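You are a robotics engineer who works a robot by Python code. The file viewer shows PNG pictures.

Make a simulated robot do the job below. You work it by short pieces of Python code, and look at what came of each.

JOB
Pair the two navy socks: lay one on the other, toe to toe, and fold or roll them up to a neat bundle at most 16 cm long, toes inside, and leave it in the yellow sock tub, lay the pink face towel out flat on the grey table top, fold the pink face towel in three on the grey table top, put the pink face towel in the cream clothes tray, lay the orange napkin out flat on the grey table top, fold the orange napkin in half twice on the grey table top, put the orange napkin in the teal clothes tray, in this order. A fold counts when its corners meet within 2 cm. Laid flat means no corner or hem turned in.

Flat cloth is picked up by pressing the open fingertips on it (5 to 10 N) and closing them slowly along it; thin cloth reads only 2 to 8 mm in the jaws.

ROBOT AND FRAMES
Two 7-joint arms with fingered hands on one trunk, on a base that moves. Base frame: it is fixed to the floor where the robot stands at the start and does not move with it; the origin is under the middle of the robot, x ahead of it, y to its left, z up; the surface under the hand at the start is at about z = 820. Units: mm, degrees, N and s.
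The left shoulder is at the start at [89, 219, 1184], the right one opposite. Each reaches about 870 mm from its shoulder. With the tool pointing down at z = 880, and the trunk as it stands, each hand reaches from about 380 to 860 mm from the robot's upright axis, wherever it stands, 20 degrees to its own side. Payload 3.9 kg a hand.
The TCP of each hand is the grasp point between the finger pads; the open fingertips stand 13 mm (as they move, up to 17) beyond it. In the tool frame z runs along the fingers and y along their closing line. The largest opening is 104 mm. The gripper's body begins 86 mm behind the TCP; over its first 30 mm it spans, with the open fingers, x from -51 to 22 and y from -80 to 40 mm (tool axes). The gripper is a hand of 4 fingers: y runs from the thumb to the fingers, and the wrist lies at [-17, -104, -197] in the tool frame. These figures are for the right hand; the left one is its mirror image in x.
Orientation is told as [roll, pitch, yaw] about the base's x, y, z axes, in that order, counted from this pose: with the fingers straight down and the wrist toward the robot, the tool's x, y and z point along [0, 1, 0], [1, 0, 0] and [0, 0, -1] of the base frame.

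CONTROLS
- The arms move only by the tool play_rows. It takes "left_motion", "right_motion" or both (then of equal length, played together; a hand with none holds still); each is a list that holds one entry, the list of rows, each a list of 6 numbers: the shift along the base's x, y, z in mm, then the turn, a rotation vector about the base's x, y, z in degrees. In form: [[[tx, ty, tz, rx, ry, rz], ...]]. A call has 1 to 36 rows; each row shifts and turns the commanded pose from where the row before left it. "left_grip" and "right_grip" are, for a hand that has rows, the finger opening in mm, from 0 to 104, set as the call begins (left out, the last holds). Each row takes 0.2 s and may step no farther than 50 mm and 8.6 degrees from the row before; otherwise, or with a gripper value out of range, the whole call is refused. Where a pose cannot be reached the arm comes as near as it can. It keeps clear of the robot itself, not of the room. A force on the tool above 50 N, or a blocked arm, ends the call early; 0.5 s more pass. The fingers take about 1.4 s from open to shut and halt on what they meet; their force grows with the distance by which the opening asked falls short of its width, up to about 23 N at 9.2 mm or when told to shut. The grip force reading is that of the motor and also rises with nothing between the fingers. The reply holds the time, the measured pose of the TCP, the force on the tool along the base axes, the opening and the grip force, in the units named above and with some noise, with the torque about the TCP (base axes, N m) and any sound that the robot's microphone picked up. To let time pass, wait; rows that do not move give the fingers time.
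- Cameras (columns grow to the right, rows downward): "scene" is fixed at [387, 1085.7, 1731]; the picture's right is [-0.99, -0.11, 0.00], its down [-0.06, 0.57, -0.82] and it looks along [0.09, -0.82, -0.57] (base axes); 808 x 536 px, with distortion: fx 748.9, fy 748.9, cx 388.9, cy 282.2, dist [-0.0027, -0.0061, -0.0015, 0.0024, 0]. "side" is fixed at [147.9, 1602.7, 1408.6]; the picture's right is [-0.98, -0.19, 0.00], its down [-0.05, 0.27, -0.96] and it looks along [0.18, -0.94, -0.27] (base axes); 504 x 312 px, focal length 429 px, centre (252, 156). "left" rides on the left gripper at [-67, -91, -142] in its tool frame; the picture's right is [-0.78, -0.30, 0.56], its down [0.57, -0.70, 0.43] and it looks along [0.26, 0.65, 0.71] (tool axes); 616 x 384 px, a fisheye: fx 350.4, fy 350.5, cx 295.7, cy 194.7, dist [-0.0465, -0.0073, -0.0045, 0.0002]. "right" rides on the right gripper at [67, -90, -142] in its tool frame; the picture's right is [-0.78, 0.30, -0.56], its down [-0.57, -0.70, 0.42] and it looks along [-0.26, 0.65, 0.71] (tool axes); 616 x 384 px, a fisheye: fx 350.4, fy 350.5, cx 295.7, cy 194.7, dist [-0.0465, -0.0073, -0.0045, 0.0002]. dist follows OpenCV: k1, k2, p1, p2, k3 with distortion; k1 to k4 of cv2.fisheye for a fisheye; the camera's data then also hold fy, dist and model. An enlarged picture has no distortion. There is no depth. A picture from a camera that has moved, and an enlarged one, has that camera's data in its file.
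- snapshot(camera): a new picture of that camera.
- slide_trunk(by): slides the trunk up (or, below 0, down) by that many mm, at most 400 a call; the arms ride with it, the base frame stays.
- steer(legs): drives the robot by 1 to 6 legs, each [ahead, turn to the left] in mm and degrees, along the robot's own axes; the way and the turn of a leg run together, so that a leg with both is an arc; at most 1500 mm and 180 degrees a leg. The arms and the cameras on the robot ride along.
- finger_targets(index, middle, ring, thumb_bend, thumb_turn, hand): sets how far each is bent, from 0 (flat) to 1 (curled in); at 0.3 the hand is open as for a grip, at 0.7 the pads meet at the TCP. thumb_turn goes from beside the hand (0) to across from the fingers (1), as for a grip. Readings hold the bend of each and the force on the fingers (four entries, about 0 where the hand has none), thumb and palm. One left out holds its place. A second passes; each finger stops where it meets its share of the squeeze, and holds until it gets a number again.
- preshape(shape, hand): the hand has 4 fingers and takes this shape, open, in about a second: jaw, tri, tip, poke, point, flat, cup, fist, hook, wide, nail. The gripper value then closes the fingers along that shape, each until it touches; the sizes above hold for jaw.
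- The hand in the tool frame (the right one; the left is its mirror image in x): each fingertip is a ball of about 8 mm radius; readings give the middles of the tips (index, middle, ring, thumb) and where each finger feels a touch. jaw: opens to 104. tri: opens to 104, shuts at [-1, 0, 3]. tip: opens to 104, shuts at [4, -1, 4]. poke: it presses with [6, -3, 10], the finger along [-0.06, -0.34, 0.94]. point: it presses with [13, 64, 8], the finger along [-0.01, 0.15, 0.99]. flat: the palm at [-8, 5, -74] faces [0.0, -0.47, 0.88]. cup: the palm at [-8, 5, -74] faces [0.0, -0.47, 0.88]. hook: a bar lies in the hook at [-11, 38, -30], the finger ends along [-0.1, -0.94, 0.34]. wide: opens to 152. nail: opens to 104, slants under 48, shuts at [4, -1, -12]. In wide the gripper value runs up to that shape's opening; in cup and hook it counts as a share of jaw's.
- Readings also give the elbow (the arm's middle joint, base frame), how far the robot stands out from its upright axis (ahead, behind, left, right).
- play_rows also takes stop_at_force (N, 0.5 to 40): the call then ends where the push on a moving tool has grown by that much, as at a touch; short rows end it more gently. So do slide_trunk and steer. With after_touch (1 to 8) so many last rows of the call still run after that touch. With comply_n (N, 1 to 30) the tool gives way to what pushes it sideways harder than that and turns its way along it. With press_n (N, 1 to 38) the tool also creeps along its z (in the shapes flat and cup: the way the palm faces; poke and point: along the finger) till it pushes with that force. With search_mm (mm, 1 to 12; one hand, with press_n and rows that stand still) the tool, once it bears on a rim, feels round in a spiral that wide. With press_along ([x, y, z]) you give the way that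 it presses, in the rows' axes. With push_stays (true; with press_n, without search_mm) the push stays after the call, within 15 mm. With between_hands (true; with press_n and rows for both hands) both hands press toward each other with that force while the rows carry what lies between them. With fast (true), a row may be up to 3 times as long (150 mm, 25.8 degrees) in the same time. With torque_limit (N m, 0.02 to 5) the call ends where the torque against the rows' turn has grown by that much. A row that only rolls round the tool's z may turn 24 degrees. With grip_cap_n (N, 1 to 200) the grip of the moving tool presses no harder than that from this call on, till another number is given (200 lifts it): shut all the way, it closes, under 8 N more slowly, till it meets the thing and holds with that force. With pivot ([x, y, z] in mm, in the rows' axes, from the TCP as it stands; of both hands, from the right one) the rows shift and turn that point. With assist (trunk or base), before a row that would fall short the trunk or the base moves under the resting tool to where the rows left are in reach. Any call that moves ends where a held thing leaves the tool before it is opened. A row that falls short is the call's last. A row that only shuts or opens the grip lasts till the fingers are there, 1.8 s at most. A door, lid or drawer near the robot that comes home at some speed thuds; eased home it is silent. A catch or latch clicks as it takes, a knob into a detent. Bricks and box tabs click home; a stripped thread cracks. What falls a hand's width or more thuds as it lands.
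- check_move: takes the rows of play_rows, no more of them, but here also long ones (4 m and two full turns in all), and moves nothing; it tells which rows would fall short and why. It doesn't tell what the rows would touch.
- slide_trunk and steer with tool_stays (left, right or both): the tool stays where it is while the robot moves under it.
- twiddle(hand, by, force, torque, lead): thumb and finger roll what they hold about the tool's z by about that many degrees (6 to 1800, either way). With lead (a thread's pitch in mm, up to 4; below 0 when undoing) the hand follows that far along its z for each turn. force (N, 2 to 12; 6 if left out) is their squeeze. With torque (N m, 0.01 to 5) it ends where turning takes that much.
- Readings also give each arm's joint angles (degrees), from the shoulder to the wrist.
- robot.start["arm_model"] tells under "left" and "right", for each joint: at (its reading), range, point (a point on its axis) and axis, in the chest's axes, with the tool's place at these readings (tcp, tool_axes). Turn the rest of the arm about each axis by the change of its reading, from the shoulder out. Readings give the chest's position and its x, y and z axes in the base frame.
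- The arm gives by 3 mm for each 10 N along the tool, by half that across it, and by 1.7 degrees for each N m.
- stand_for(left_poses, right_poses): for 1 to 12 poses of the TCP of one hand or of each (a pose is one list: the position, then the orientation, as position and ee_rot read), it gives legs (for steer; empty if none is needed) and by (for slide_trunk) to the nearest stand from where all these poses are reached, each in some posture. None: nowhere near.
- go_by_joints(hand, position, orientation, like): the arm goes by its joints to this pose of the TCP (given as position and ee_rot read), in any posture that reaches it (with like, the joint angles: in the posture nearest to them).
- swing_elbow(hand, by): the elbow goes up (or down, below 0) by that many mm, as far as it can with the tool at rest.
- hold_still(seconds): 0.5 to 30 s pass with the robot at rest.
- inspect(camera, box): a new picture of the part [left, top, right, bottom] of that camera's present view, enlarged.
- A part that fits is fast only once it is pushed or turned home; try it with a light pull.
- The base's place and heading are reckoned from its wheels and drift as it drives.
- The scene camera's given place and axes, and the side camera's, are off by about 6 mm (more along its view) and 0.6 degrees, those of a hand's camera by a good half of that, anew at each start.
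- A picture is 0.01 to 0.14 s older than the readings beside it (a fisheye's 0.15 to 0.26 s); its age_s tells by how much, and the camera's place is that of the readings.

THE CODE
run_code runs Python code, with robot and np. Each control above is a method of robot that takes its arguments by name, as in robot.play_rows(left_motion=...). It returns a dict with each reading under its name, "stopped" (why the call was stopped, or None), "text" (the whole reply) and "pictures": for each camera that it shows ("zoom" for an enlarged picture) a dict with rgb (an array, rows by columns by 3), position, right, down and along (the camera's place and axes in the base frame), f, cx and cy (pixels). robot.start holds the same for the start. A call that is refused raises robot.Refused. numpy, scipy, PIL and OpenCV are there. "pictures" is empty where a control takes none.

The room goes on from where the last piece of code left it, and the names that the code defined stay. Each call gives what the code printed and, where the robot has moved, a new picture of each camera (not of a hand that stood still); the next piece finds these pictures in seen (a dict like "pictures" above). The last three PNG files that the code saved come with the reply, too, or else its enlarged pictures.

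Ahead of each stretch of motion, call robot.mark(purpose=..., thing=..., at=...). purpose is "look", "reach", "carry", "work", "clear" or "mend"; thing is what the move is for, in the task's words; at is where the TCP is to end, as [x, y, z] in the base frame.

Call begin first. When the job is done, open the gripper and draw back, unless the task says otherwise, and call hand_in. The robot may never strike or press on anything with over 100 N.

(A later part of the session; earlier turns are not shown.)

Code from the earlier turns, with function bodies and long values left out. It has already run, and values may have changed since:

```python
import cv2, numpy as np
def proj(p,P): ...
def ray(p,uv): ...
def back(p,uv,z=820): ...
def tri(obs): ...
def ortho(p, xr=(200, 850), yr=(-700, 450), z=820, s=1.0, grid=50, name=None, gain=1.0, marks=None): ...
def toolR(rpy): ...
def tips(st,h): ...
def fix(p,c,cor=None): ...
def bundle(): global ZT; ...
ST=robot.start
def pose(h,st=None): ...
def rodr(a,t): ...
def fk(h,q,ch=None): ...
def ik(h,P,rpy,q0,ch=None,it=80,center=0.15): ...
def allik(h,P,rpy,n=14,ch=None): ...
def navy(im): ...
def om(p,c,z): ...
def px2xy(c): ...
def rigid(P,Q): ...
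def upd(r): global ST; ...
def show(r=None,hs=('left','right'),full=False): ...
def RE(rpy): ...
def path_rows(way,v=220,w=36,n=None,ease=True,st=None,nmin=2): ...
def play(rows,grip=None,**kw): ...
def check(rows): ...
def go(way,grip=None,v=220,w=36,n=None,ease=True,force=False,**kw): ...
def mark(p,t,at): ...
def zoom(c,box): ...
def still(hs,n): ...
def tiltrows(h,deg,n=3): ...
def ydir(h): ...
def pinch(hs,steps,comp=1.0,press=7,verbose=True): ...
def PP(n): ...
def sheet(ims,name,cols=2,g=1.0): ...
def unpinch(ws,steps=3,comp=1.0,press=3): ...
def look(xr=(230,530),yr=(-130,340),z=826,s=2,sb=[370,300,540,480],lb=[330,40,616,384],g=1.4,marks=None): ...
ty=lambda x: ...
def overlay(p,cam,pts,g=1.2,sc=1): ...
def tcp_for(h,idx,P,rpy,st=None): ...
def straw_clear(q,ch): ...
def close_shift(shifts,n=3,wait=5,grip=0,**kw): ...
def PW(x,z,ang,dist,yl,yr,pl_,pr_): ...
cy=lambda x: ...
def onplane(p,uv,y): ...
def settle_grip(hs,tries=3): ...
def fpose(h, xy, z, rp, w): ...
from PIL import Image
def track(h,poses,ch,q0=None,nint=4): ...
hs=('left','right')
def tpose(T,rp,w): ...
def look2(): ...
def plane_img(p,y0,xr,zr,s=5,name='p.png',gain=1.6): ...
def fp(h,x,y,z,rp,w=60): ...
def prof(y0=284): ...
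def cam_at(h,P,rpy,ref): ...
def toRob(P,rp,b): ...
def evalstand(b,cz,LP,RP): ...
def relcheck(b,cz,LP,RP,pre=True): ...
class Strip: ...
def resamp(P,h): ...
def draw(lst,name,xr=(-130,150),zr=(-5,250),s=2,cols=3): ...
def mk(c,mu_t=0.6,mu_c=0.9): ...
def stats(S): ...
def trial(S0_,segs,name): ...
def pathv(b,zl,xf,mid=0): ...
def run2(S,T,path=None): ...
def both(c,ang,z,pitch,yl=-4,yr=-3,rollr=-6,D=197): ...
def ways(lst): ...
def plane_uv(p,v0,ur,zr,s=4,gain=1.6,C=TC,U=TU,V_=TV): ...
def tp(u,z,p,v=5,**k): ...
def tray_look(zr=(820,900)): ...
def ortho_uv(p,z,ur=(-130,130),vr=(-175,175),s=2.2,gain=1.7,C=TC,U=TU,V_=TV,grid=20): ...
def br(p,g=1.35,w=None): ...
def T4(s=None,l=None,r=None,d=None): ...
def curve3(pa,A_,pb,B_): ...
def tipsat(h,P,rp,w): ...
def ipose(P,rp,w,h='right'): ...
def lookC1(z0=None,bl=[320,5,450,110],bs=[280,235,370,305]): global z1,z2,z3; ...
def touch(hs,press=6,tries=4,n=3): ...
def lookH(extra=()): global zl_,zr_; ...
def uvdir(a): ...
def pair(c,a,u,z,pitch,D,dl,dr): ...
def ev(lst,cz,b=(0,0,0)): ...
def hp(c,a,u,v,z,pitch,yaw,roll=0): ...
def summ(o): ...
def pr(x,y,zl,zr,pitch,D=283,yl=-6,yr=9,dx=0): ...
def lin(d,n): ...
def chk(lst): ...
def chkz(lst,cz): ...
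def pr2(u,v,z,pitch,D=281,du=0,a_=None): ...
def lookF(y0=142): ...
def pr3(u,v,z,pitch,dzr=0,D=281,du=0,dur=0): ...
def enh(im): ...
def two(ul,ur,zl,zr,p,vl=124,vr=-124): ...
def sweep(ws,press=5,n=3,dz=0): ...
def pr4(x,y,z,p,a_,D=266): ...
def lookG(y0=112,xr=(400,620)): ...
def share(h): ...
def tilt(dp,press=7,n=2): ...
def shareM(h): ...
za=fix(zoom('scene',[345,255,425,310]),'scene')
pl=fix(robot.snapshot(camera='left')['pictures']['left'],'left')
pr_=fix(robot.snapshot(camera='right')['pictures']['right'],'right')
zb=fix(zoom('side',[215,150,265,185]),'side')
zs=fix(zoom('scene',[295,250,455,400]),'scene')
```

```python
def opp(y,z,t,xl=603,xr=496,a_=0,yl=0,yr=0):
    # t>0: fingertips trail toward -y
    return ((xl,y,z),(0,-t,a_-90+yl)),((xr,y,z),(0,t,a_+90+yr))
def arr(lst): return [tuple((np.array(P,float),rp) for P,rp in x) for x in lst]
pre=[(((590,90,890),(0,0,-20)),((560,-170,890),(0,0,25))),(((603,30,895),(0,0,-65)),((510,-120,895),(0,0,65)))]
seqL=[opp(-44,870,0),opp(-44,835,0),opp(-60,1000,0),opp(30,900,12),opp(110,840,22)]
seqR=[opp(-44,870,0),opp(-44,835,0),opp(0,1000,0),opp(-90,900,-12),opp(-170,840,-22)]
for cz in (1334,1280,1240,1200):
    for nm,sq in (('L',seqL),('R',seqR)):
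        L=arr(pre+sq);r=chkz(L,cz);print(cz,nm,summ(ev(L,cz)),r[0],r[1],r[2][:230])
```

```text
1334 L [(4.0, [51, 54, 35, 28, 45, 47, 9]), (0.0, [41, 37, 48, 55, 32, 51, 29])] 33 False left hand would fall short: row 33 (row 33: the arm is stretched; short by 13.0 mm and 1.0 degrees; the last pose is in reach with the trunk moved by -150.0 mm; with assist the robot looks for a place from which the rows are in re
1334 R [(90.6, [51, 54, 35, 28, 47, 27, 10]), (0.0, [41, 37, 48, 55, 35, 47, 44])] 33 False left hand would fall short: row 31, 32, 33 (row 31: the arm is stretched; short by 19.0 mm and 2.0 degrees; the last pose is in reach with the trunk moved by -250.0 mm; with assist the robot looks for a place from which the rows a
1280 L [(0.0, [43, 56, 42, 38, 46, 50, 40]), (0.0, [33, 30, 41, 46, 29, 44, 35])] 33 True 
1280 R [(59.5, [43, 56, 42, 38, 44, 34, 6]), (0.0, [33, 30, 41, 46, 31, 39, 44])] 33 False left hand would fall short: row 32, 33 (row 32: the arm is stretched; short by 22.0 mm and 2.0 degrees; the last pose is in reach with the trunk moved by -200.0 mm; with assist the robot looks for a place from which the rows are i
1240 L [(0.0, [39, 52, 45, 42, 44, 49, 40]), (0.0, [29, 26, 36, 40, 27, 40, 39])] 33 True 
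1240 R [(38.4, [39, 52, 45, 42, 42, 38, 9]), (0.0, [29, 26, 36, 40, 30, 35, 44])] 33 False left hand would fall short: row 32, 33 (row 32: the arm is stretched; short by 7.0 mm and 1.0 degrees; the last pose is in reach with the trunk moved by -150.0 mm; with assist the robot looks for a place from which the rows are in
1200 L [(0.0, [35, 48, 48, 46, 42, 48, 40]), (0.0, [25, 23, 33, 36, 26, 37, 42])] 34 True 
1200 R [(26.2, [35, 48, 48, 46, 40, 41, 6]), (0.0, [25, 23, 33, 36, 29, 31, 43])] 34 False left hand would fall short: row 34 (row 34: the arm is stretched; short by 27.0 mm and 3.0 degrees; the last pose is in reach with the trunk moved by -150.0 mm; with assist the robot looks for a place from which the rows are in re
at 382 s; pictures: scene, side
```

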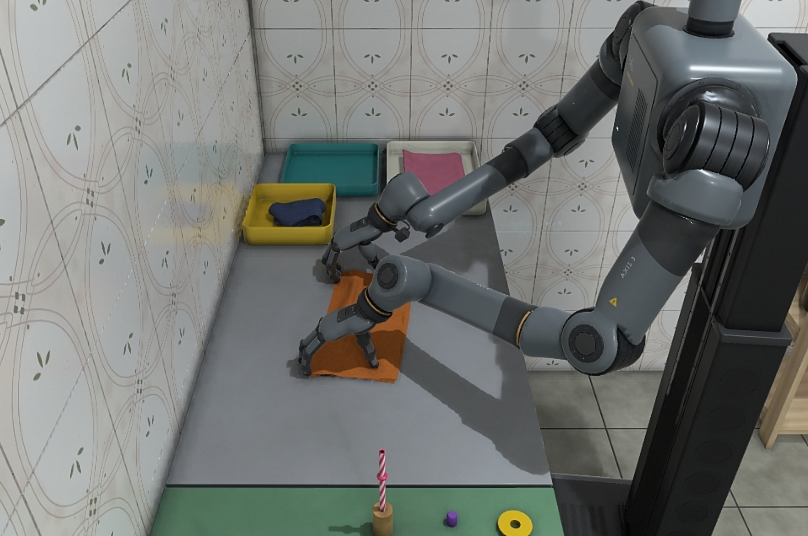

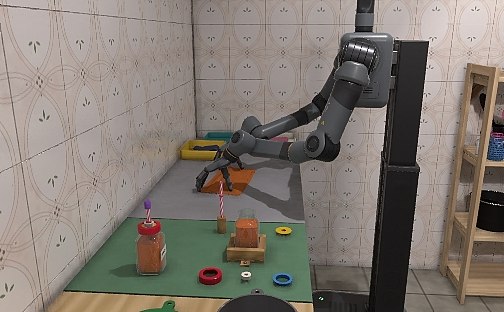

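```python
mark('clear','orange napkin',[585,-50,860])
way={h:[(np.array(ST[h+'_position'])+[0,0,26],None)] for h in hs}
go(way,n=2)
mark('reach','orange napkin',[550,-44,885])
lst=arr([(((588,70,925),(0,0,-25)),((555,-160,925),(0,0,30))),opp(-44,985,0)])
go(ways(lst),grip={'left':34,'right':34},v=180,w=40);show()
zs=fix(zoom('scene',[295,250,455,400]),'scene');ortho(zs,(420,660),(-250,170),822,2.4,20,'c.png',1.4)
upd(robot.slide_trunk(by=-100));upd(robot.hold_still(seconds=0.5));show(full=True);print(ST['chest position'])
pl=fix(robot.snapshot(camera='left')['pictures']['left'],'left');pr_=fix(robot.snapshot(camera='right')['pictures']['right'],'right')
ortho(pl,(420,660),(-250,170),822,2.4,20,'a.png',1.5);ortho(pr_,(420,660),(-250,170),822,2.4,20,'b.png',1.5)
```

```text
t 387.2 stopped: None
  left [602.3, -42.7, 985.7] [-0.1, 0.1, -90.2] F [0.0, 0.6, 0.0] w 35.6 gf 0.1 ff [0.0, 0.1, 0.0, 0.0, 0.0, 0.0]
  right [496.8, -42.8, 984.8] [-0.2, -0.1, 89.9] F [0.9, 0.5, -0.3] w 35.1 gf 0.1 ff [0.0, 0.0, 0.1, 0.0, 0.1, 0.1]
t 389.5 stopped: None
  left [602.2, -43.6, 886.7] [-0.1, 0.2, -90.1] F [0.6, -0.3, -0.2] w 35.6 gf 0.0 ff [0.1, 0.1, 0.0, 0.0, 0.0, 0.0]
     q [52.3, 19.3, -44.3, 71.8, 75.7, -70.7, -46.4] elbow [327.8, 259.4, 1086.9] tips [[-9.3, 24.5, 3.4], [10.9, 24.7, 3.5], [32.0, 25.0, -0.3], [-0.2, -25.1, 1.6]]
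  right [496.0, -42.4, 886.0] [-0.2, -0.1, 89.9] F [0.4, -0.1, 0.5] w 35.1 gf 0.2 ff [0.0, 0.1, 0.0, 0.0, 0.0, 0.1]
     q [44.2, 50.3, -56.1, 109.2, 84.0, -57.9, -34.6] elbow [269.3, -402.2, 1115.0] tips [[9.3, 25.1, 3.8], [-11.0, 25.4, 3.9], [-32.0, 24.6, 0.2], [0.2, -26.0, 2.9]]
[-0.9, -1.8, 1234.2]
at 389 s; pictures: scene, right, left, side, c.png, a.png, b.png
```

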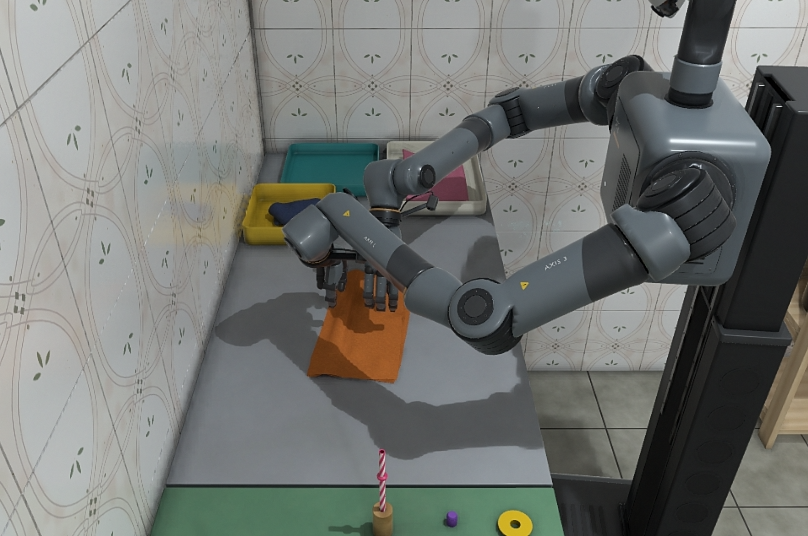

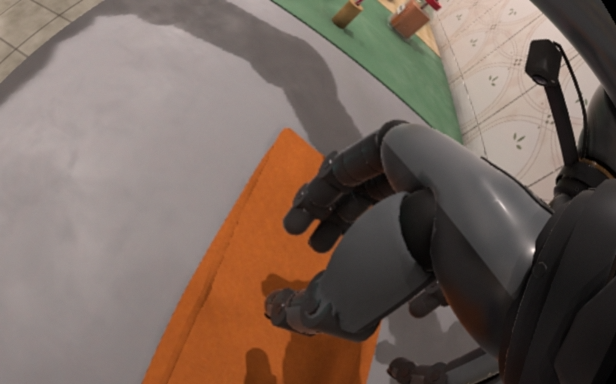

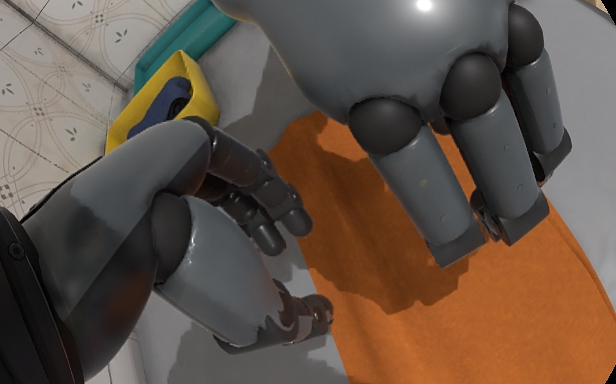

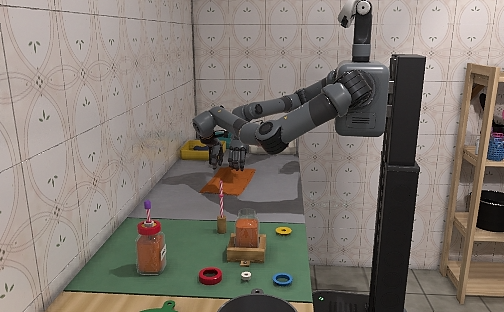

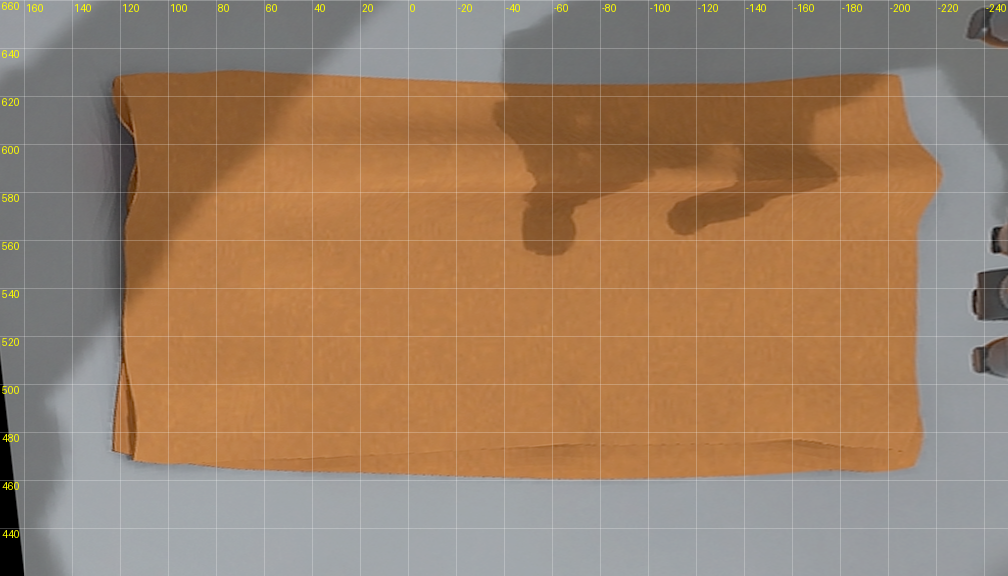

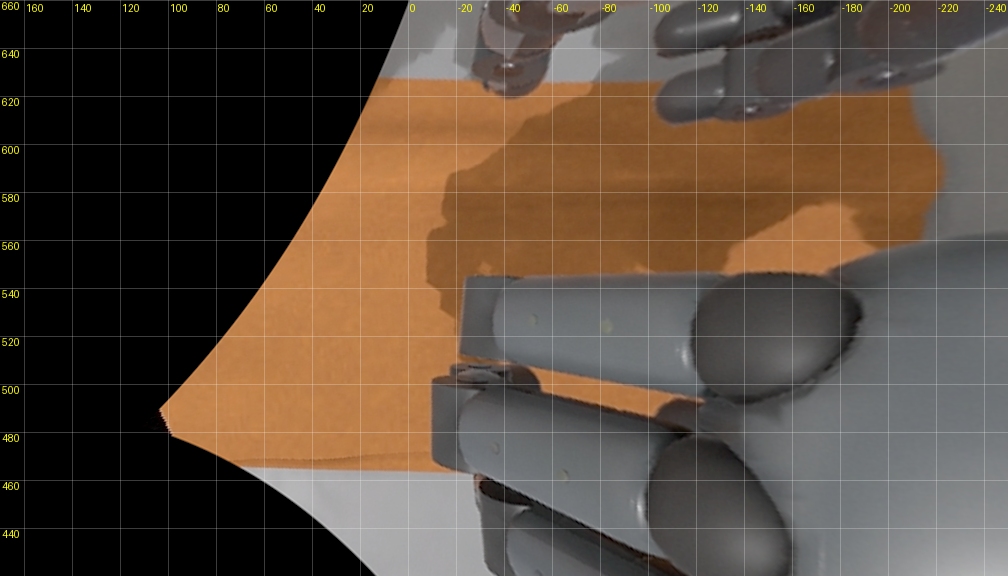

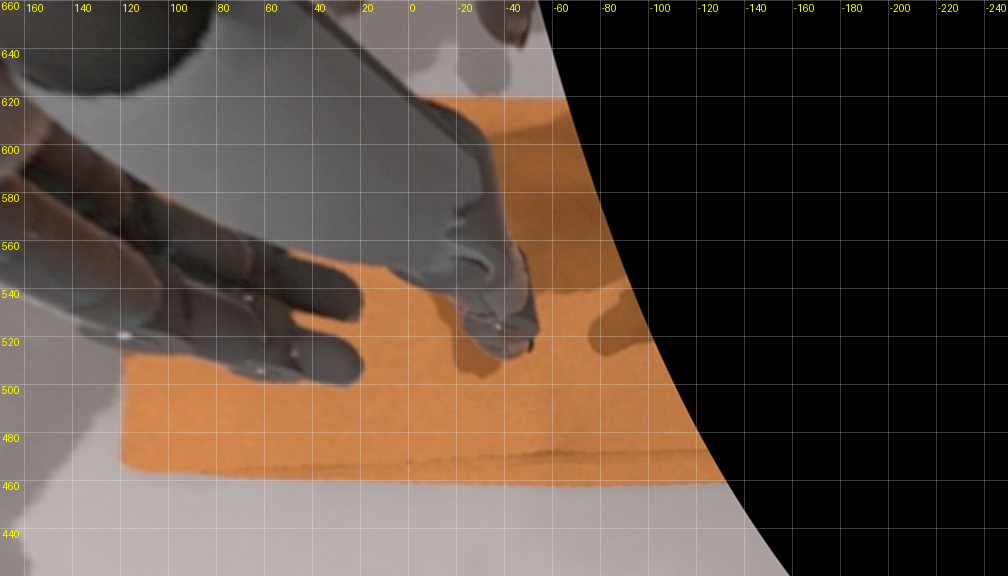

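```python
way={'left':[((604,-42.5,835),(0,0,-90))],'right':[((497,-45,835),(0,0,90))]}
mark('reach','orange napkin',[550,-44,834])
go(way,v=90)
touch(hs,8);show();print([share(h) for h in hs])
print({h:tips(ST,h).round(1).tolist() for h in hs})
zs=fix(zoom('scene',[295,250,455,400]),'scene');ortho(zs,(420,660),(-250,170),822,2.4,20,'c.png',1.4)
lookH()
```

```text
t 391.8 stopped: None
  left [605.5, -43.0, 833.5] [0.2, -0.3, -89.9] F [0.8, 0.9, 7.6] w 31.9 gf 0.1 ff [0.0, 0.1, 0.0, 0.0, 0.3, 0.0]
  right [497.8, -44.8, 833.8] [0.1, -0.2, 89.8] F [-0.7, -1.4, 10.3] w 31.4 gf 0.1 ff [0.0, 0.0, 0.1, 0.0, 0.0, 0.0]
[(np.float64(3.8), np.float64(3.8)), (np.float64(2.3), np.float64(8.0))]
{'left': [[596.5, -66.6, 829.7], [616.5, -67.7, 830.2], [637.5, -67.9, 834.0], [605.2, -16.3, 830.6]], 'right': [[488.4, -20.3, 829.9], [508.9, -19.4, 830.0], [529.9, -20.3, 833.6], [497.5, -70.8, 830.8]]}
at 392 s; pictures: scene, right, left, side, c.png, a.png
```

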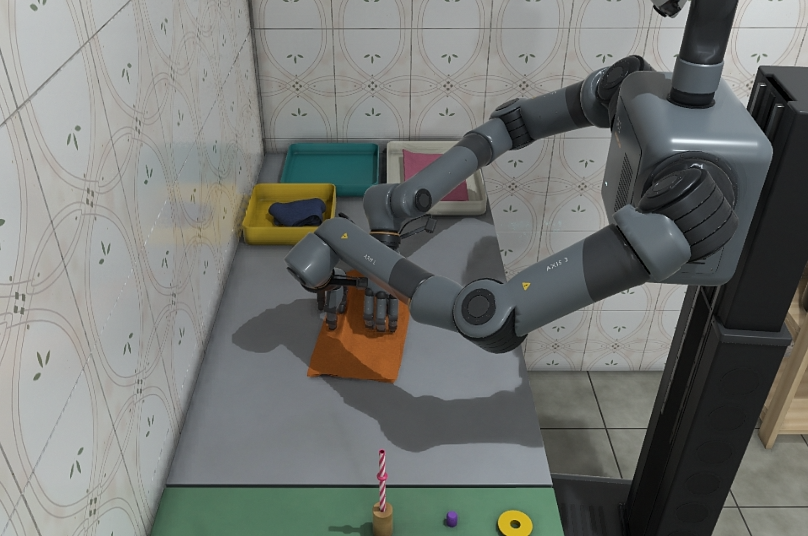

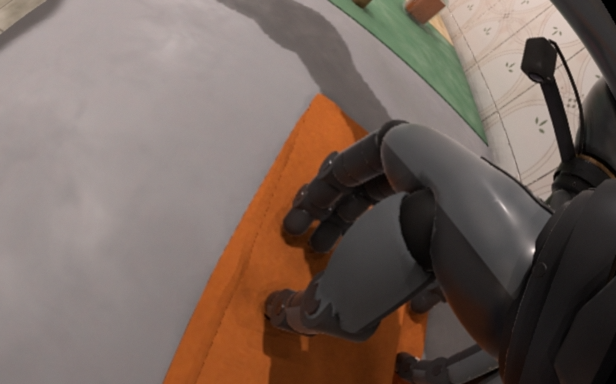

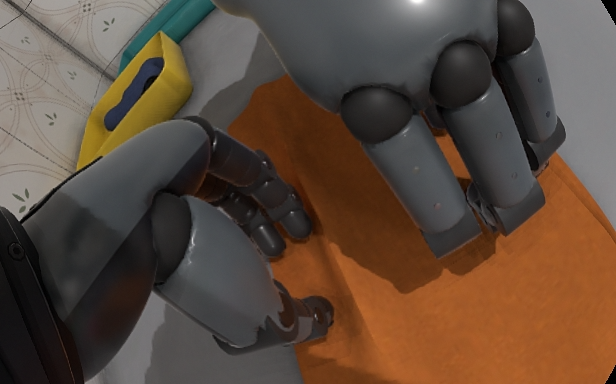

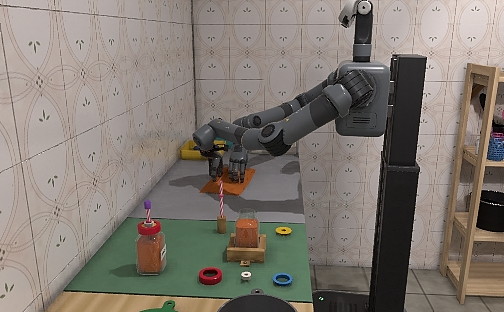

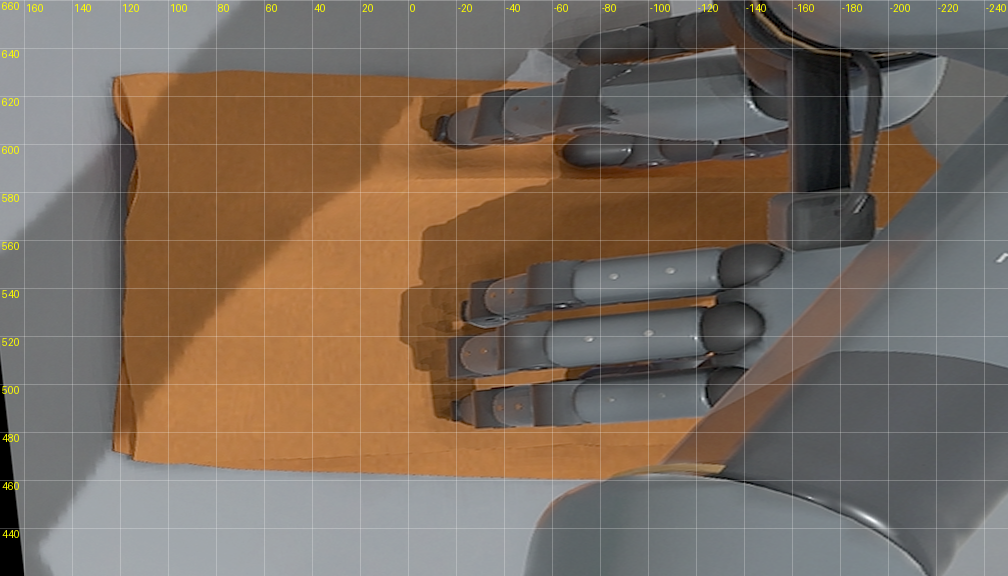

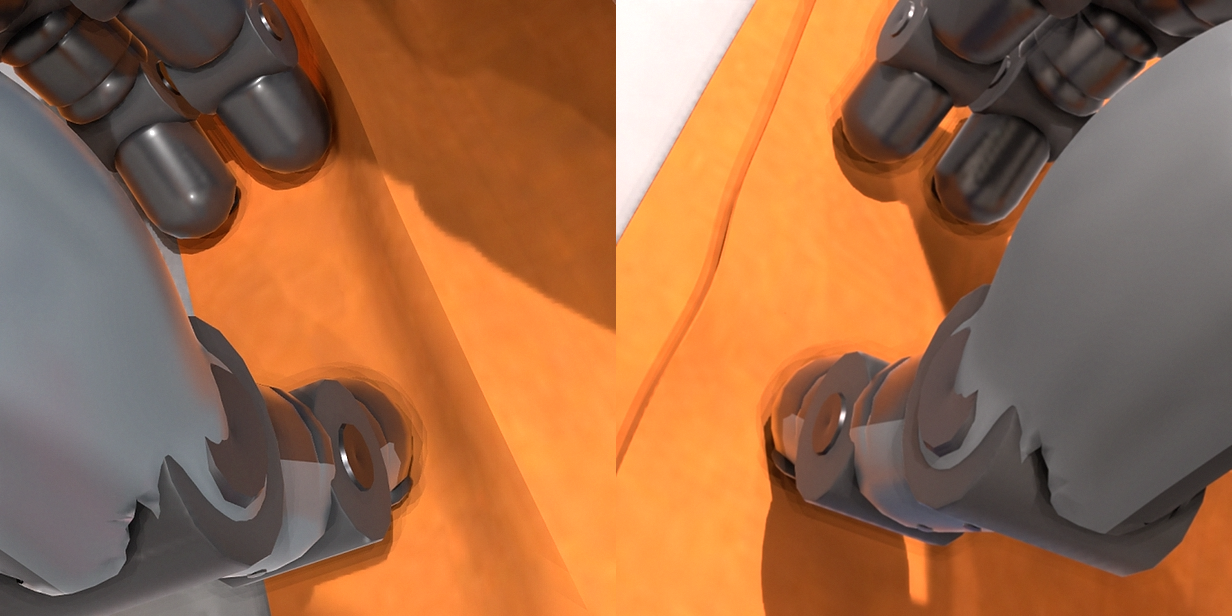

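```python
for s in (26,19,12):
    play(still(hs,2),grip={h:s for h in hs},press_n=8);print(s,[share(h) for h in hs],{h:tips(ST,h).round(1)[[0,1,3],1].tolist() for h in hs})
play(still(hs,4),grip={h:0 for h in hs},press_n=8)
settle_grip(hs);show();print({h:tips(ST,h).round(1)[[0,1,3]].tolist() for h in hs})
zs=fix(zoom('scene',[295,250,455,400]),'scene');ortho(zs,(420,660),(-250,170),822,2.4,20,'c.png',1.4)
pl=fix(robot.snapshot(camera='left')['pictures']['left'],'left');ortho(pl,(420,660),(-250,170),822,2.4,20,'b.png',1.5)
lookH()
```

```text
26 [(np.float64(4.3), np.float64(1.4)), (np.float64(3.6), np.float64(1.4))] {'left': [-58.4, -63.1, -31.7], 'right': [-30.4, -25.3, -55.1]}
19 [(np.float64(3.3), np.float64(5.1)), (np.float64(5.0), np.float64(4.2))] {'left': [-59.3, -62.1, -28.2], 'right': [-30.0, -25.7, -58.5]}
12 [(np.float64(5.4), np.float64(-0.3)), (np.float64(6.1), np.float64(1.6))] {'left': [-55.7, -56.6, -39.6], 'right': [-34.5, -31.2, -48.7]}
t 396.4 stopped: None
  left [603.6, -44.7, 832.7] [0.2, -0.5, -90.1] F [1.9, -0.6, 7.9] w 7.3 gf 23.1 ff [0.1, 0.0, 0.0, 0.1, 0.0, 0.0]
  right [496.9, -44.2, 832.3] [0.2, -0.4, 89.9] F [-1.7, 0.2, 10.0] w 6.9 gf 22.8 ff [0.0, 0.0, 0.0, 0.0, 0.0, 0.0]
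{'left': [[595.9, -54.2, 830.0], [614.4, -54.7, 829.4], [603.7, -39.5, 832.5]], 'right': [[487.9, -34.8, 829.7], [507.8, -31.4, 829.7], [495.5, -49.3, 832.1]]}
at 397 s; pictures: scene, right, left, side, c.png, b.png, a.png
```

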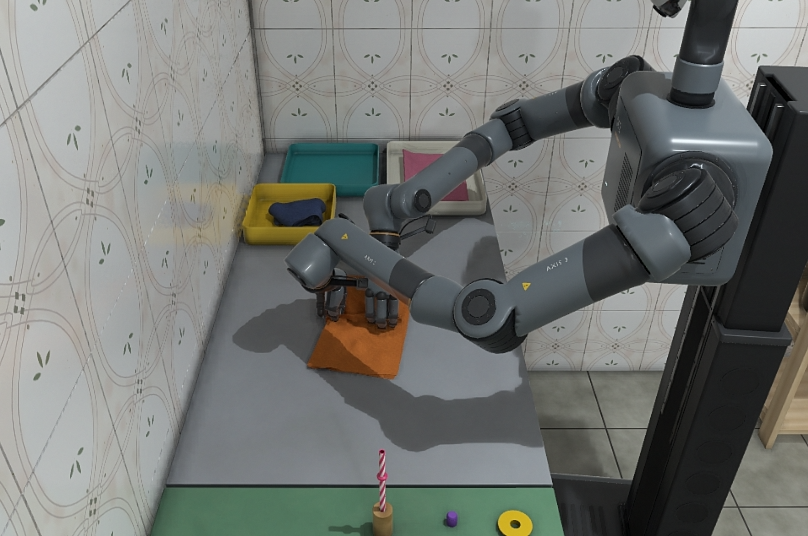

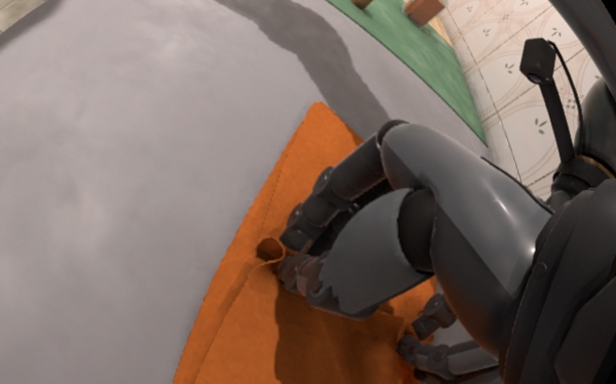

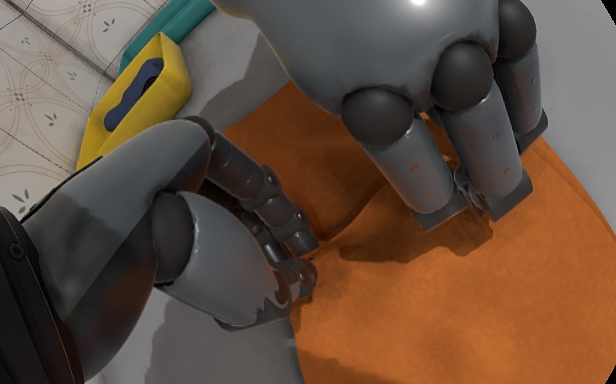

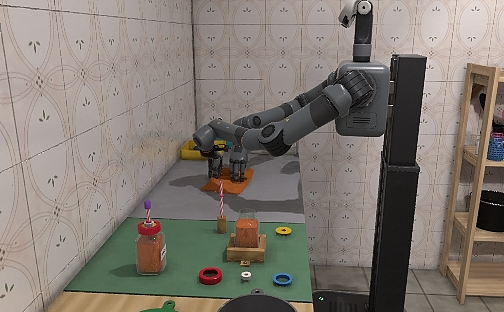

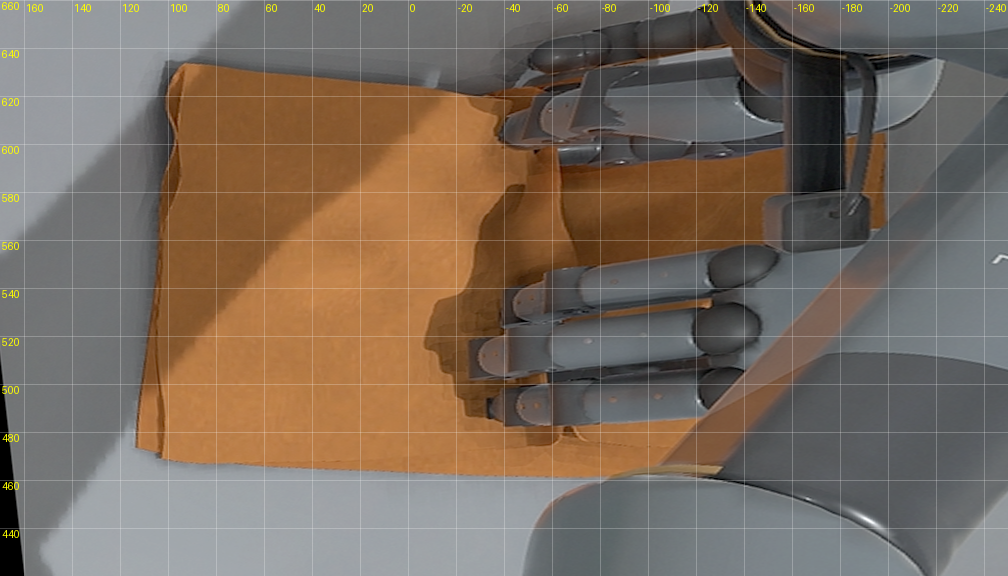

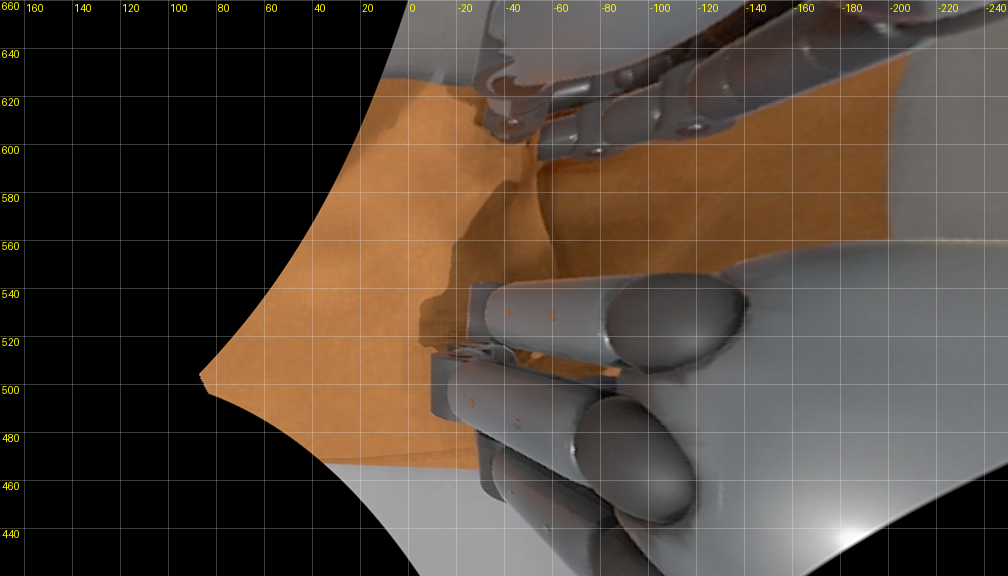

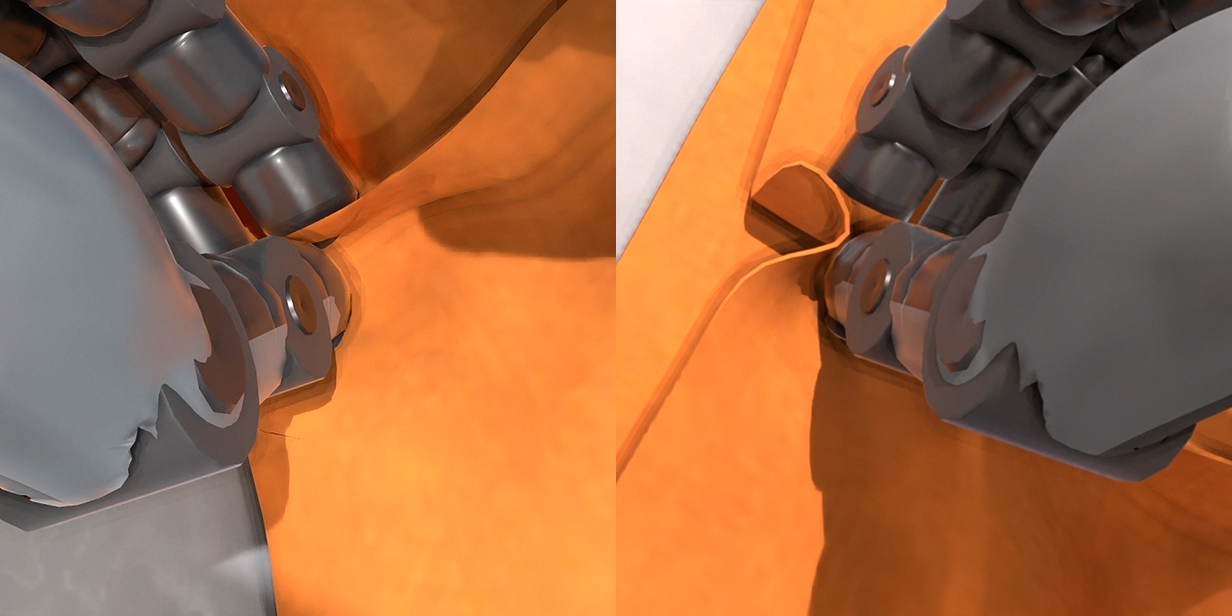

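```python
zr=fix(zoom('right',[180,170,350,340]),'right');ortho(zr,(445,520),(-100,10),822,9,5,'a.png',1.3)
zb=fix(zoom('side',[195,160,265,200]),'side');Image.fromarray(br(zb,1.5,1100)).save('b.png')
print(back(fix(seen['side'],'side'),(251.5,168.5),822))
```

```text
[ 487.  -219.8  822. ]
at 397 s; pictures: a.png, b.png
```

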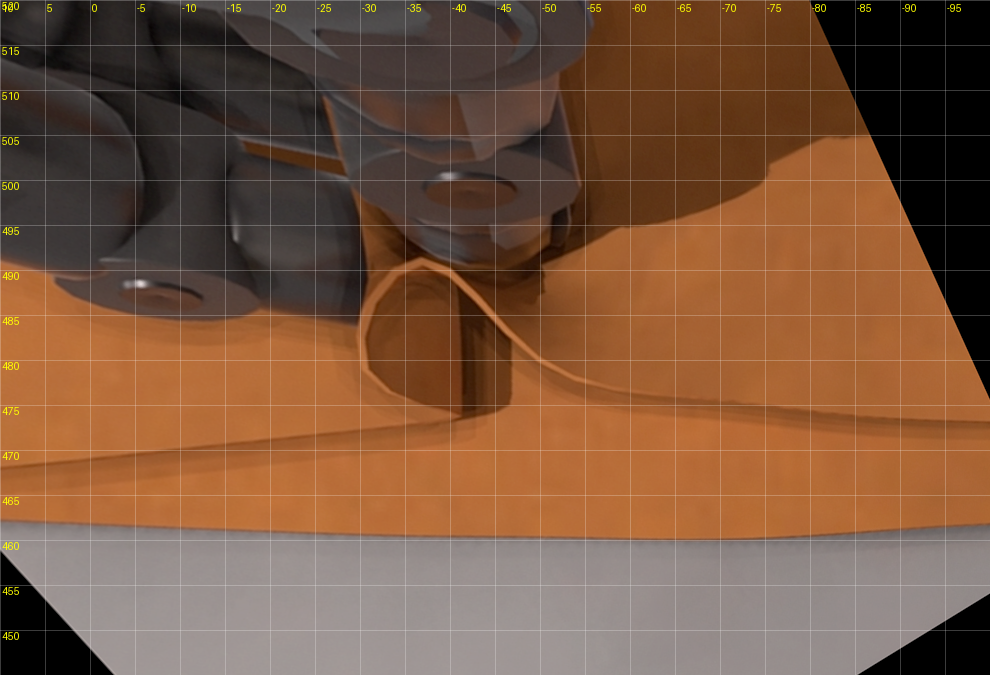

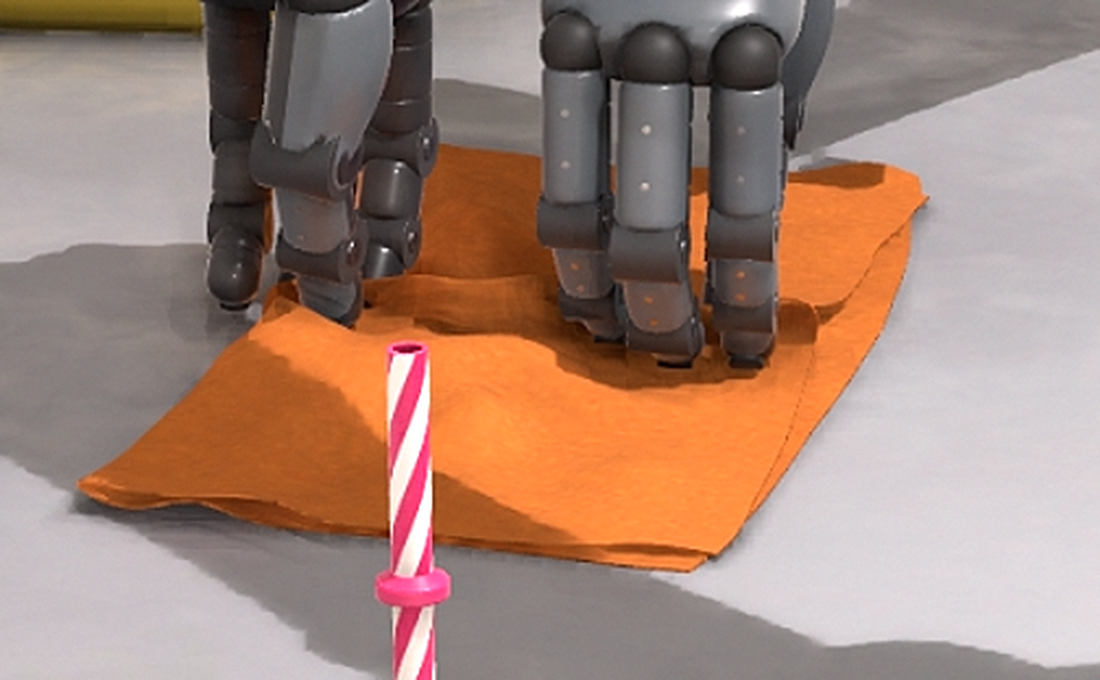

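```python
rp=(-4,-0.7,80);P=(471,-54,834.5)
print(tipsat('right',P,rp,35))
mark('mend','orange napkin',P)
p0=np.array(ST['right_position'])
go({'right':[(p0+[0,0,5],None)]},n=1)
play(still(('right',),2),grip={'right':35})
go({'right':[((490,-48,848),(-2,-0.3,86)),((473,-53,846),(-4,-0.7,81)),(P,rp)]},v=60)
touch(('right',),7);show();print(share('right'),tips(ST,'right').round(1).tolist())
zr=fix(zoom('right',[180,170,350,360]),'right');ortho(zr,(445,520),(-110,10),822,8,5,'a.png',1.3)
zb=fix(zoom('side',[195,160,265,200]),'side');Image.fromarray(br(zb,1.5,1100)).save('b.png')
zs=fix(zoom('scene',[295,250,455,400]),'scene');ortho(zs,(420,660),(-250,170),822,2.4,20,'c.png',1.4)
```

```text
[[465.9 -27.1 830.1]
 [486.5 -30.8 831.6]
 [507.8 -34.6 837.1]
 [466.8 -79.1 831.2]]
t 402.2 stopped: None
  left [603.8, -44.5, 833.2] [0.2, -0.5, -90.2] F [0.6, -0.3, 2.5] w 5.6 gf 22.6 ff [0.1, 0.1, 0.0, 0.0, 0.0, 0.0]
  right [493.9, -43.5, 833.9] [-0.9, -0.3, 88.1] F [-1.5, -0.4, 7.5] w 35.4 gf 0.0 ff [0.1, 0.1, 0.1, 0.1, 0.0, 0.0]
(np.float64(5.5), np.float64(2.0)) [[485.8, -19.6, 829.4], [505.3, -19.2, 830.8], [527.3, -18.3, 835.1], [493.0, -70.8, 830.3]]
at 402 s; pictures: scene, right, side, a.png, b.png, c.png
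```

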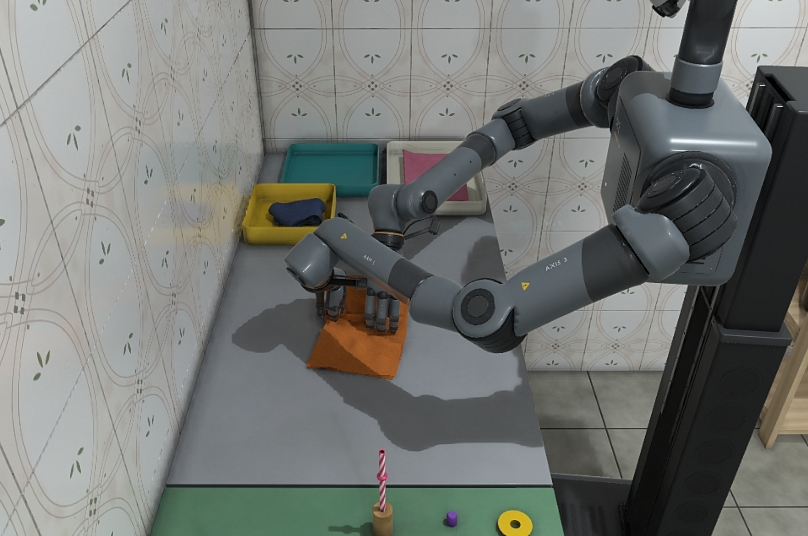

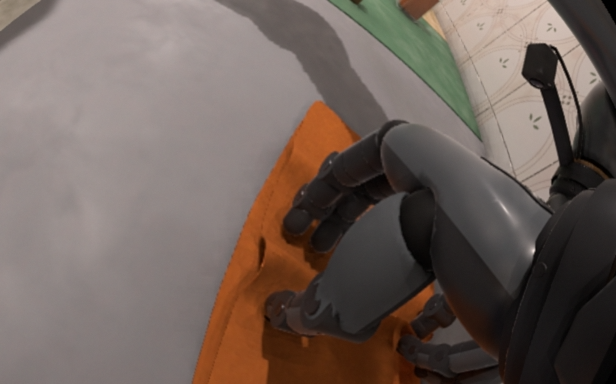

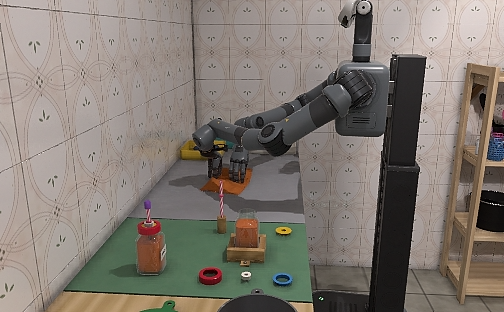

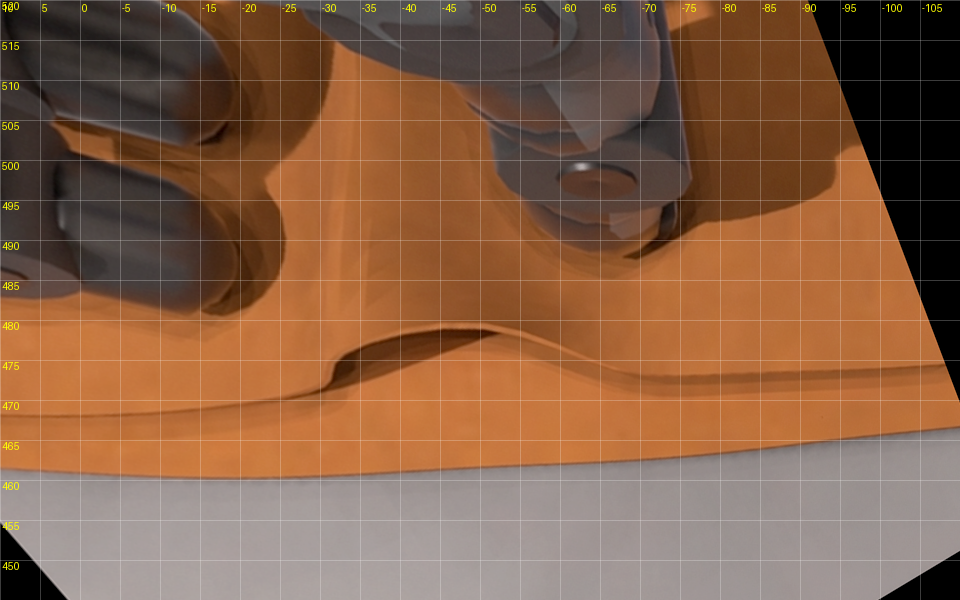

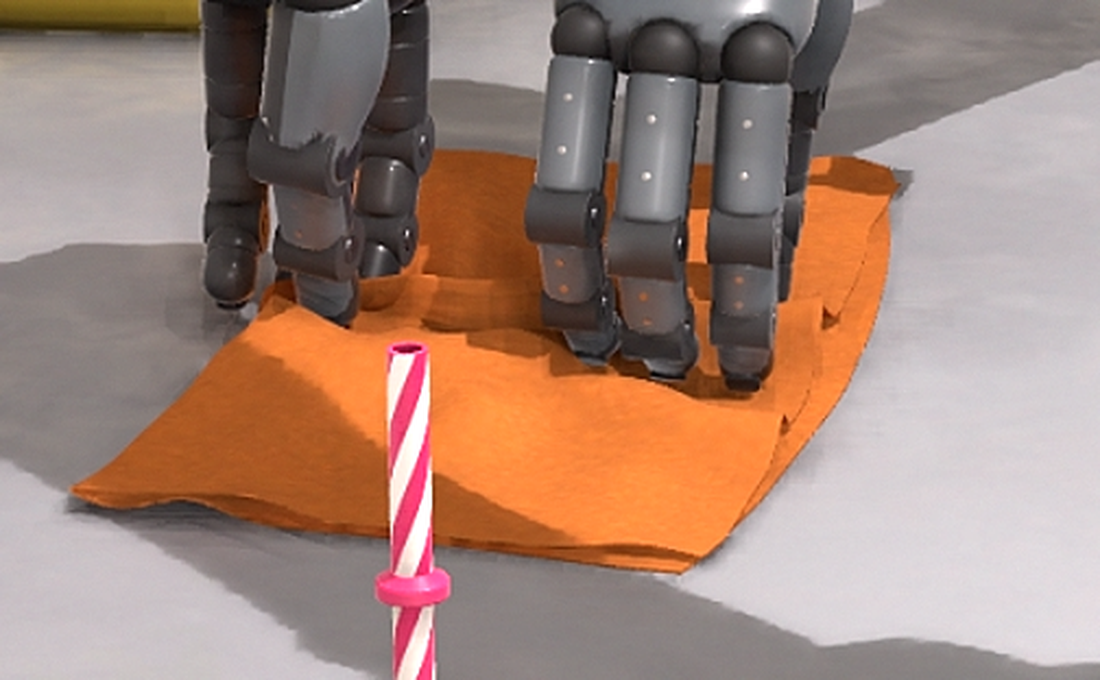

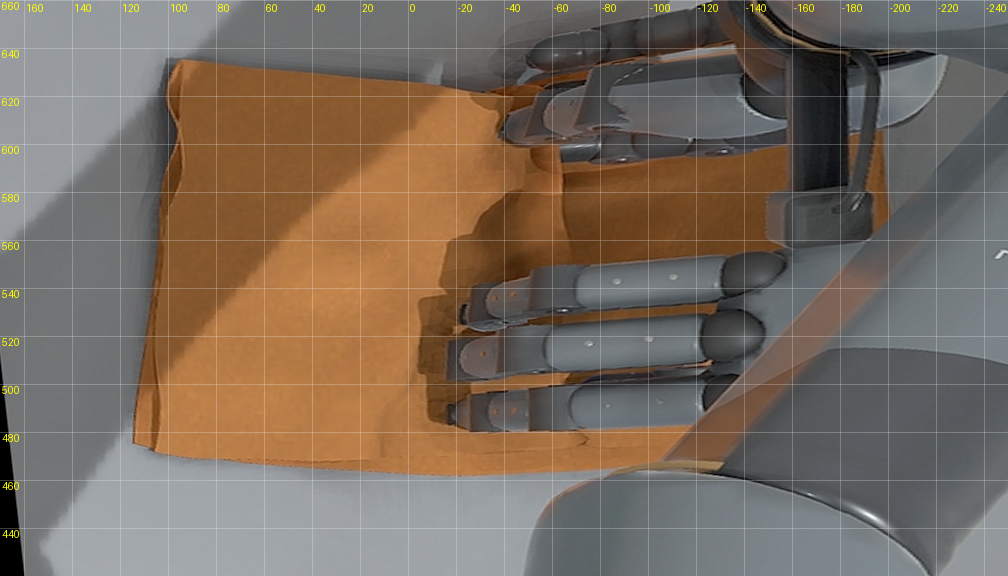

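```python
rp=(-4,-0.7,83);P=(470.2,-52,838.5)
print(tipsat('right',P,rp,35))
mark('mend','orange napkin',P)
p0=np.array(ST['right_position'])
r=go({'right':[(p0+[0,0,13],None),((478,-50,849),(-3,-0.5,84)),(P,rp)]},v=60);print(r['text'][:300])
show();print(tips(ST,'right').round(1).tolist())
zr=fix(zoom('right',[180,170,350,360]),'right');ortho(zr,(445,520),(-110,10),822,8,5,'a.png',1.3,marks=tips(ST,'right'))
zb=fix(zoom('side',[225,160,265,190]),'side');Image.fromarray(br(zb,1.5,900)).save('b.png')
zs=fix(zoom('scene',[370,295,430,345]),'scene');ortho(zs,(445,520),(-110,10),822,8,5,'c.png',1.4,marks=tips(ST,'right'))
```

```text
[[463.7 -25.5 834.1]
 [484.5 -28.  835.6]
 [506.  -30.7 841.1]
 [467.3 -77.3 835.2]]
clock: 404.1
left_position: [604.1, -44.5, 833.1]
left_ee_rot: [0.1, -0.5, -90.2]
left_contact_force: [-0.2, -0.4, 2.7]
left_torque: [0.0, 0.02, -0.04]
left_width: 5.6
left_gripper_force: 22.8
left_shape: jaw
left_bend: [0.7, 0.69, 0.71, 0.69, 1.0]
left_finger forces: [0.0, 0.1, 0.0, 0.0, 0.1, 0.0]

t 404.1 stopped: None
  left [604.1, -44.5, 833.1] [0.1, -0.5, -90.2] F [-0.2, -0.4, 2.7] w 5.6 gf 22.8 ff [0.0, 0.1, 0.0, 0.0, 0.1, 0.0]
  right [472.1, -52.2, 834.2] [-3.8, -0.8, 83.1] F [0.2, -0.2, 0.0] w 35.3 gf 0.1 ff [0.1, 0.0, 0.1, 0.1, 0.0, 0.0]
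[[466.0, -24.6, 830.2], [485.7, -29.0, 831.8], [507.5, -30.0, 837.3], [469.3, -78.5, 831.4]]
at 404 s; pictures: scene, right, side, a.png, b.png, c.png
```

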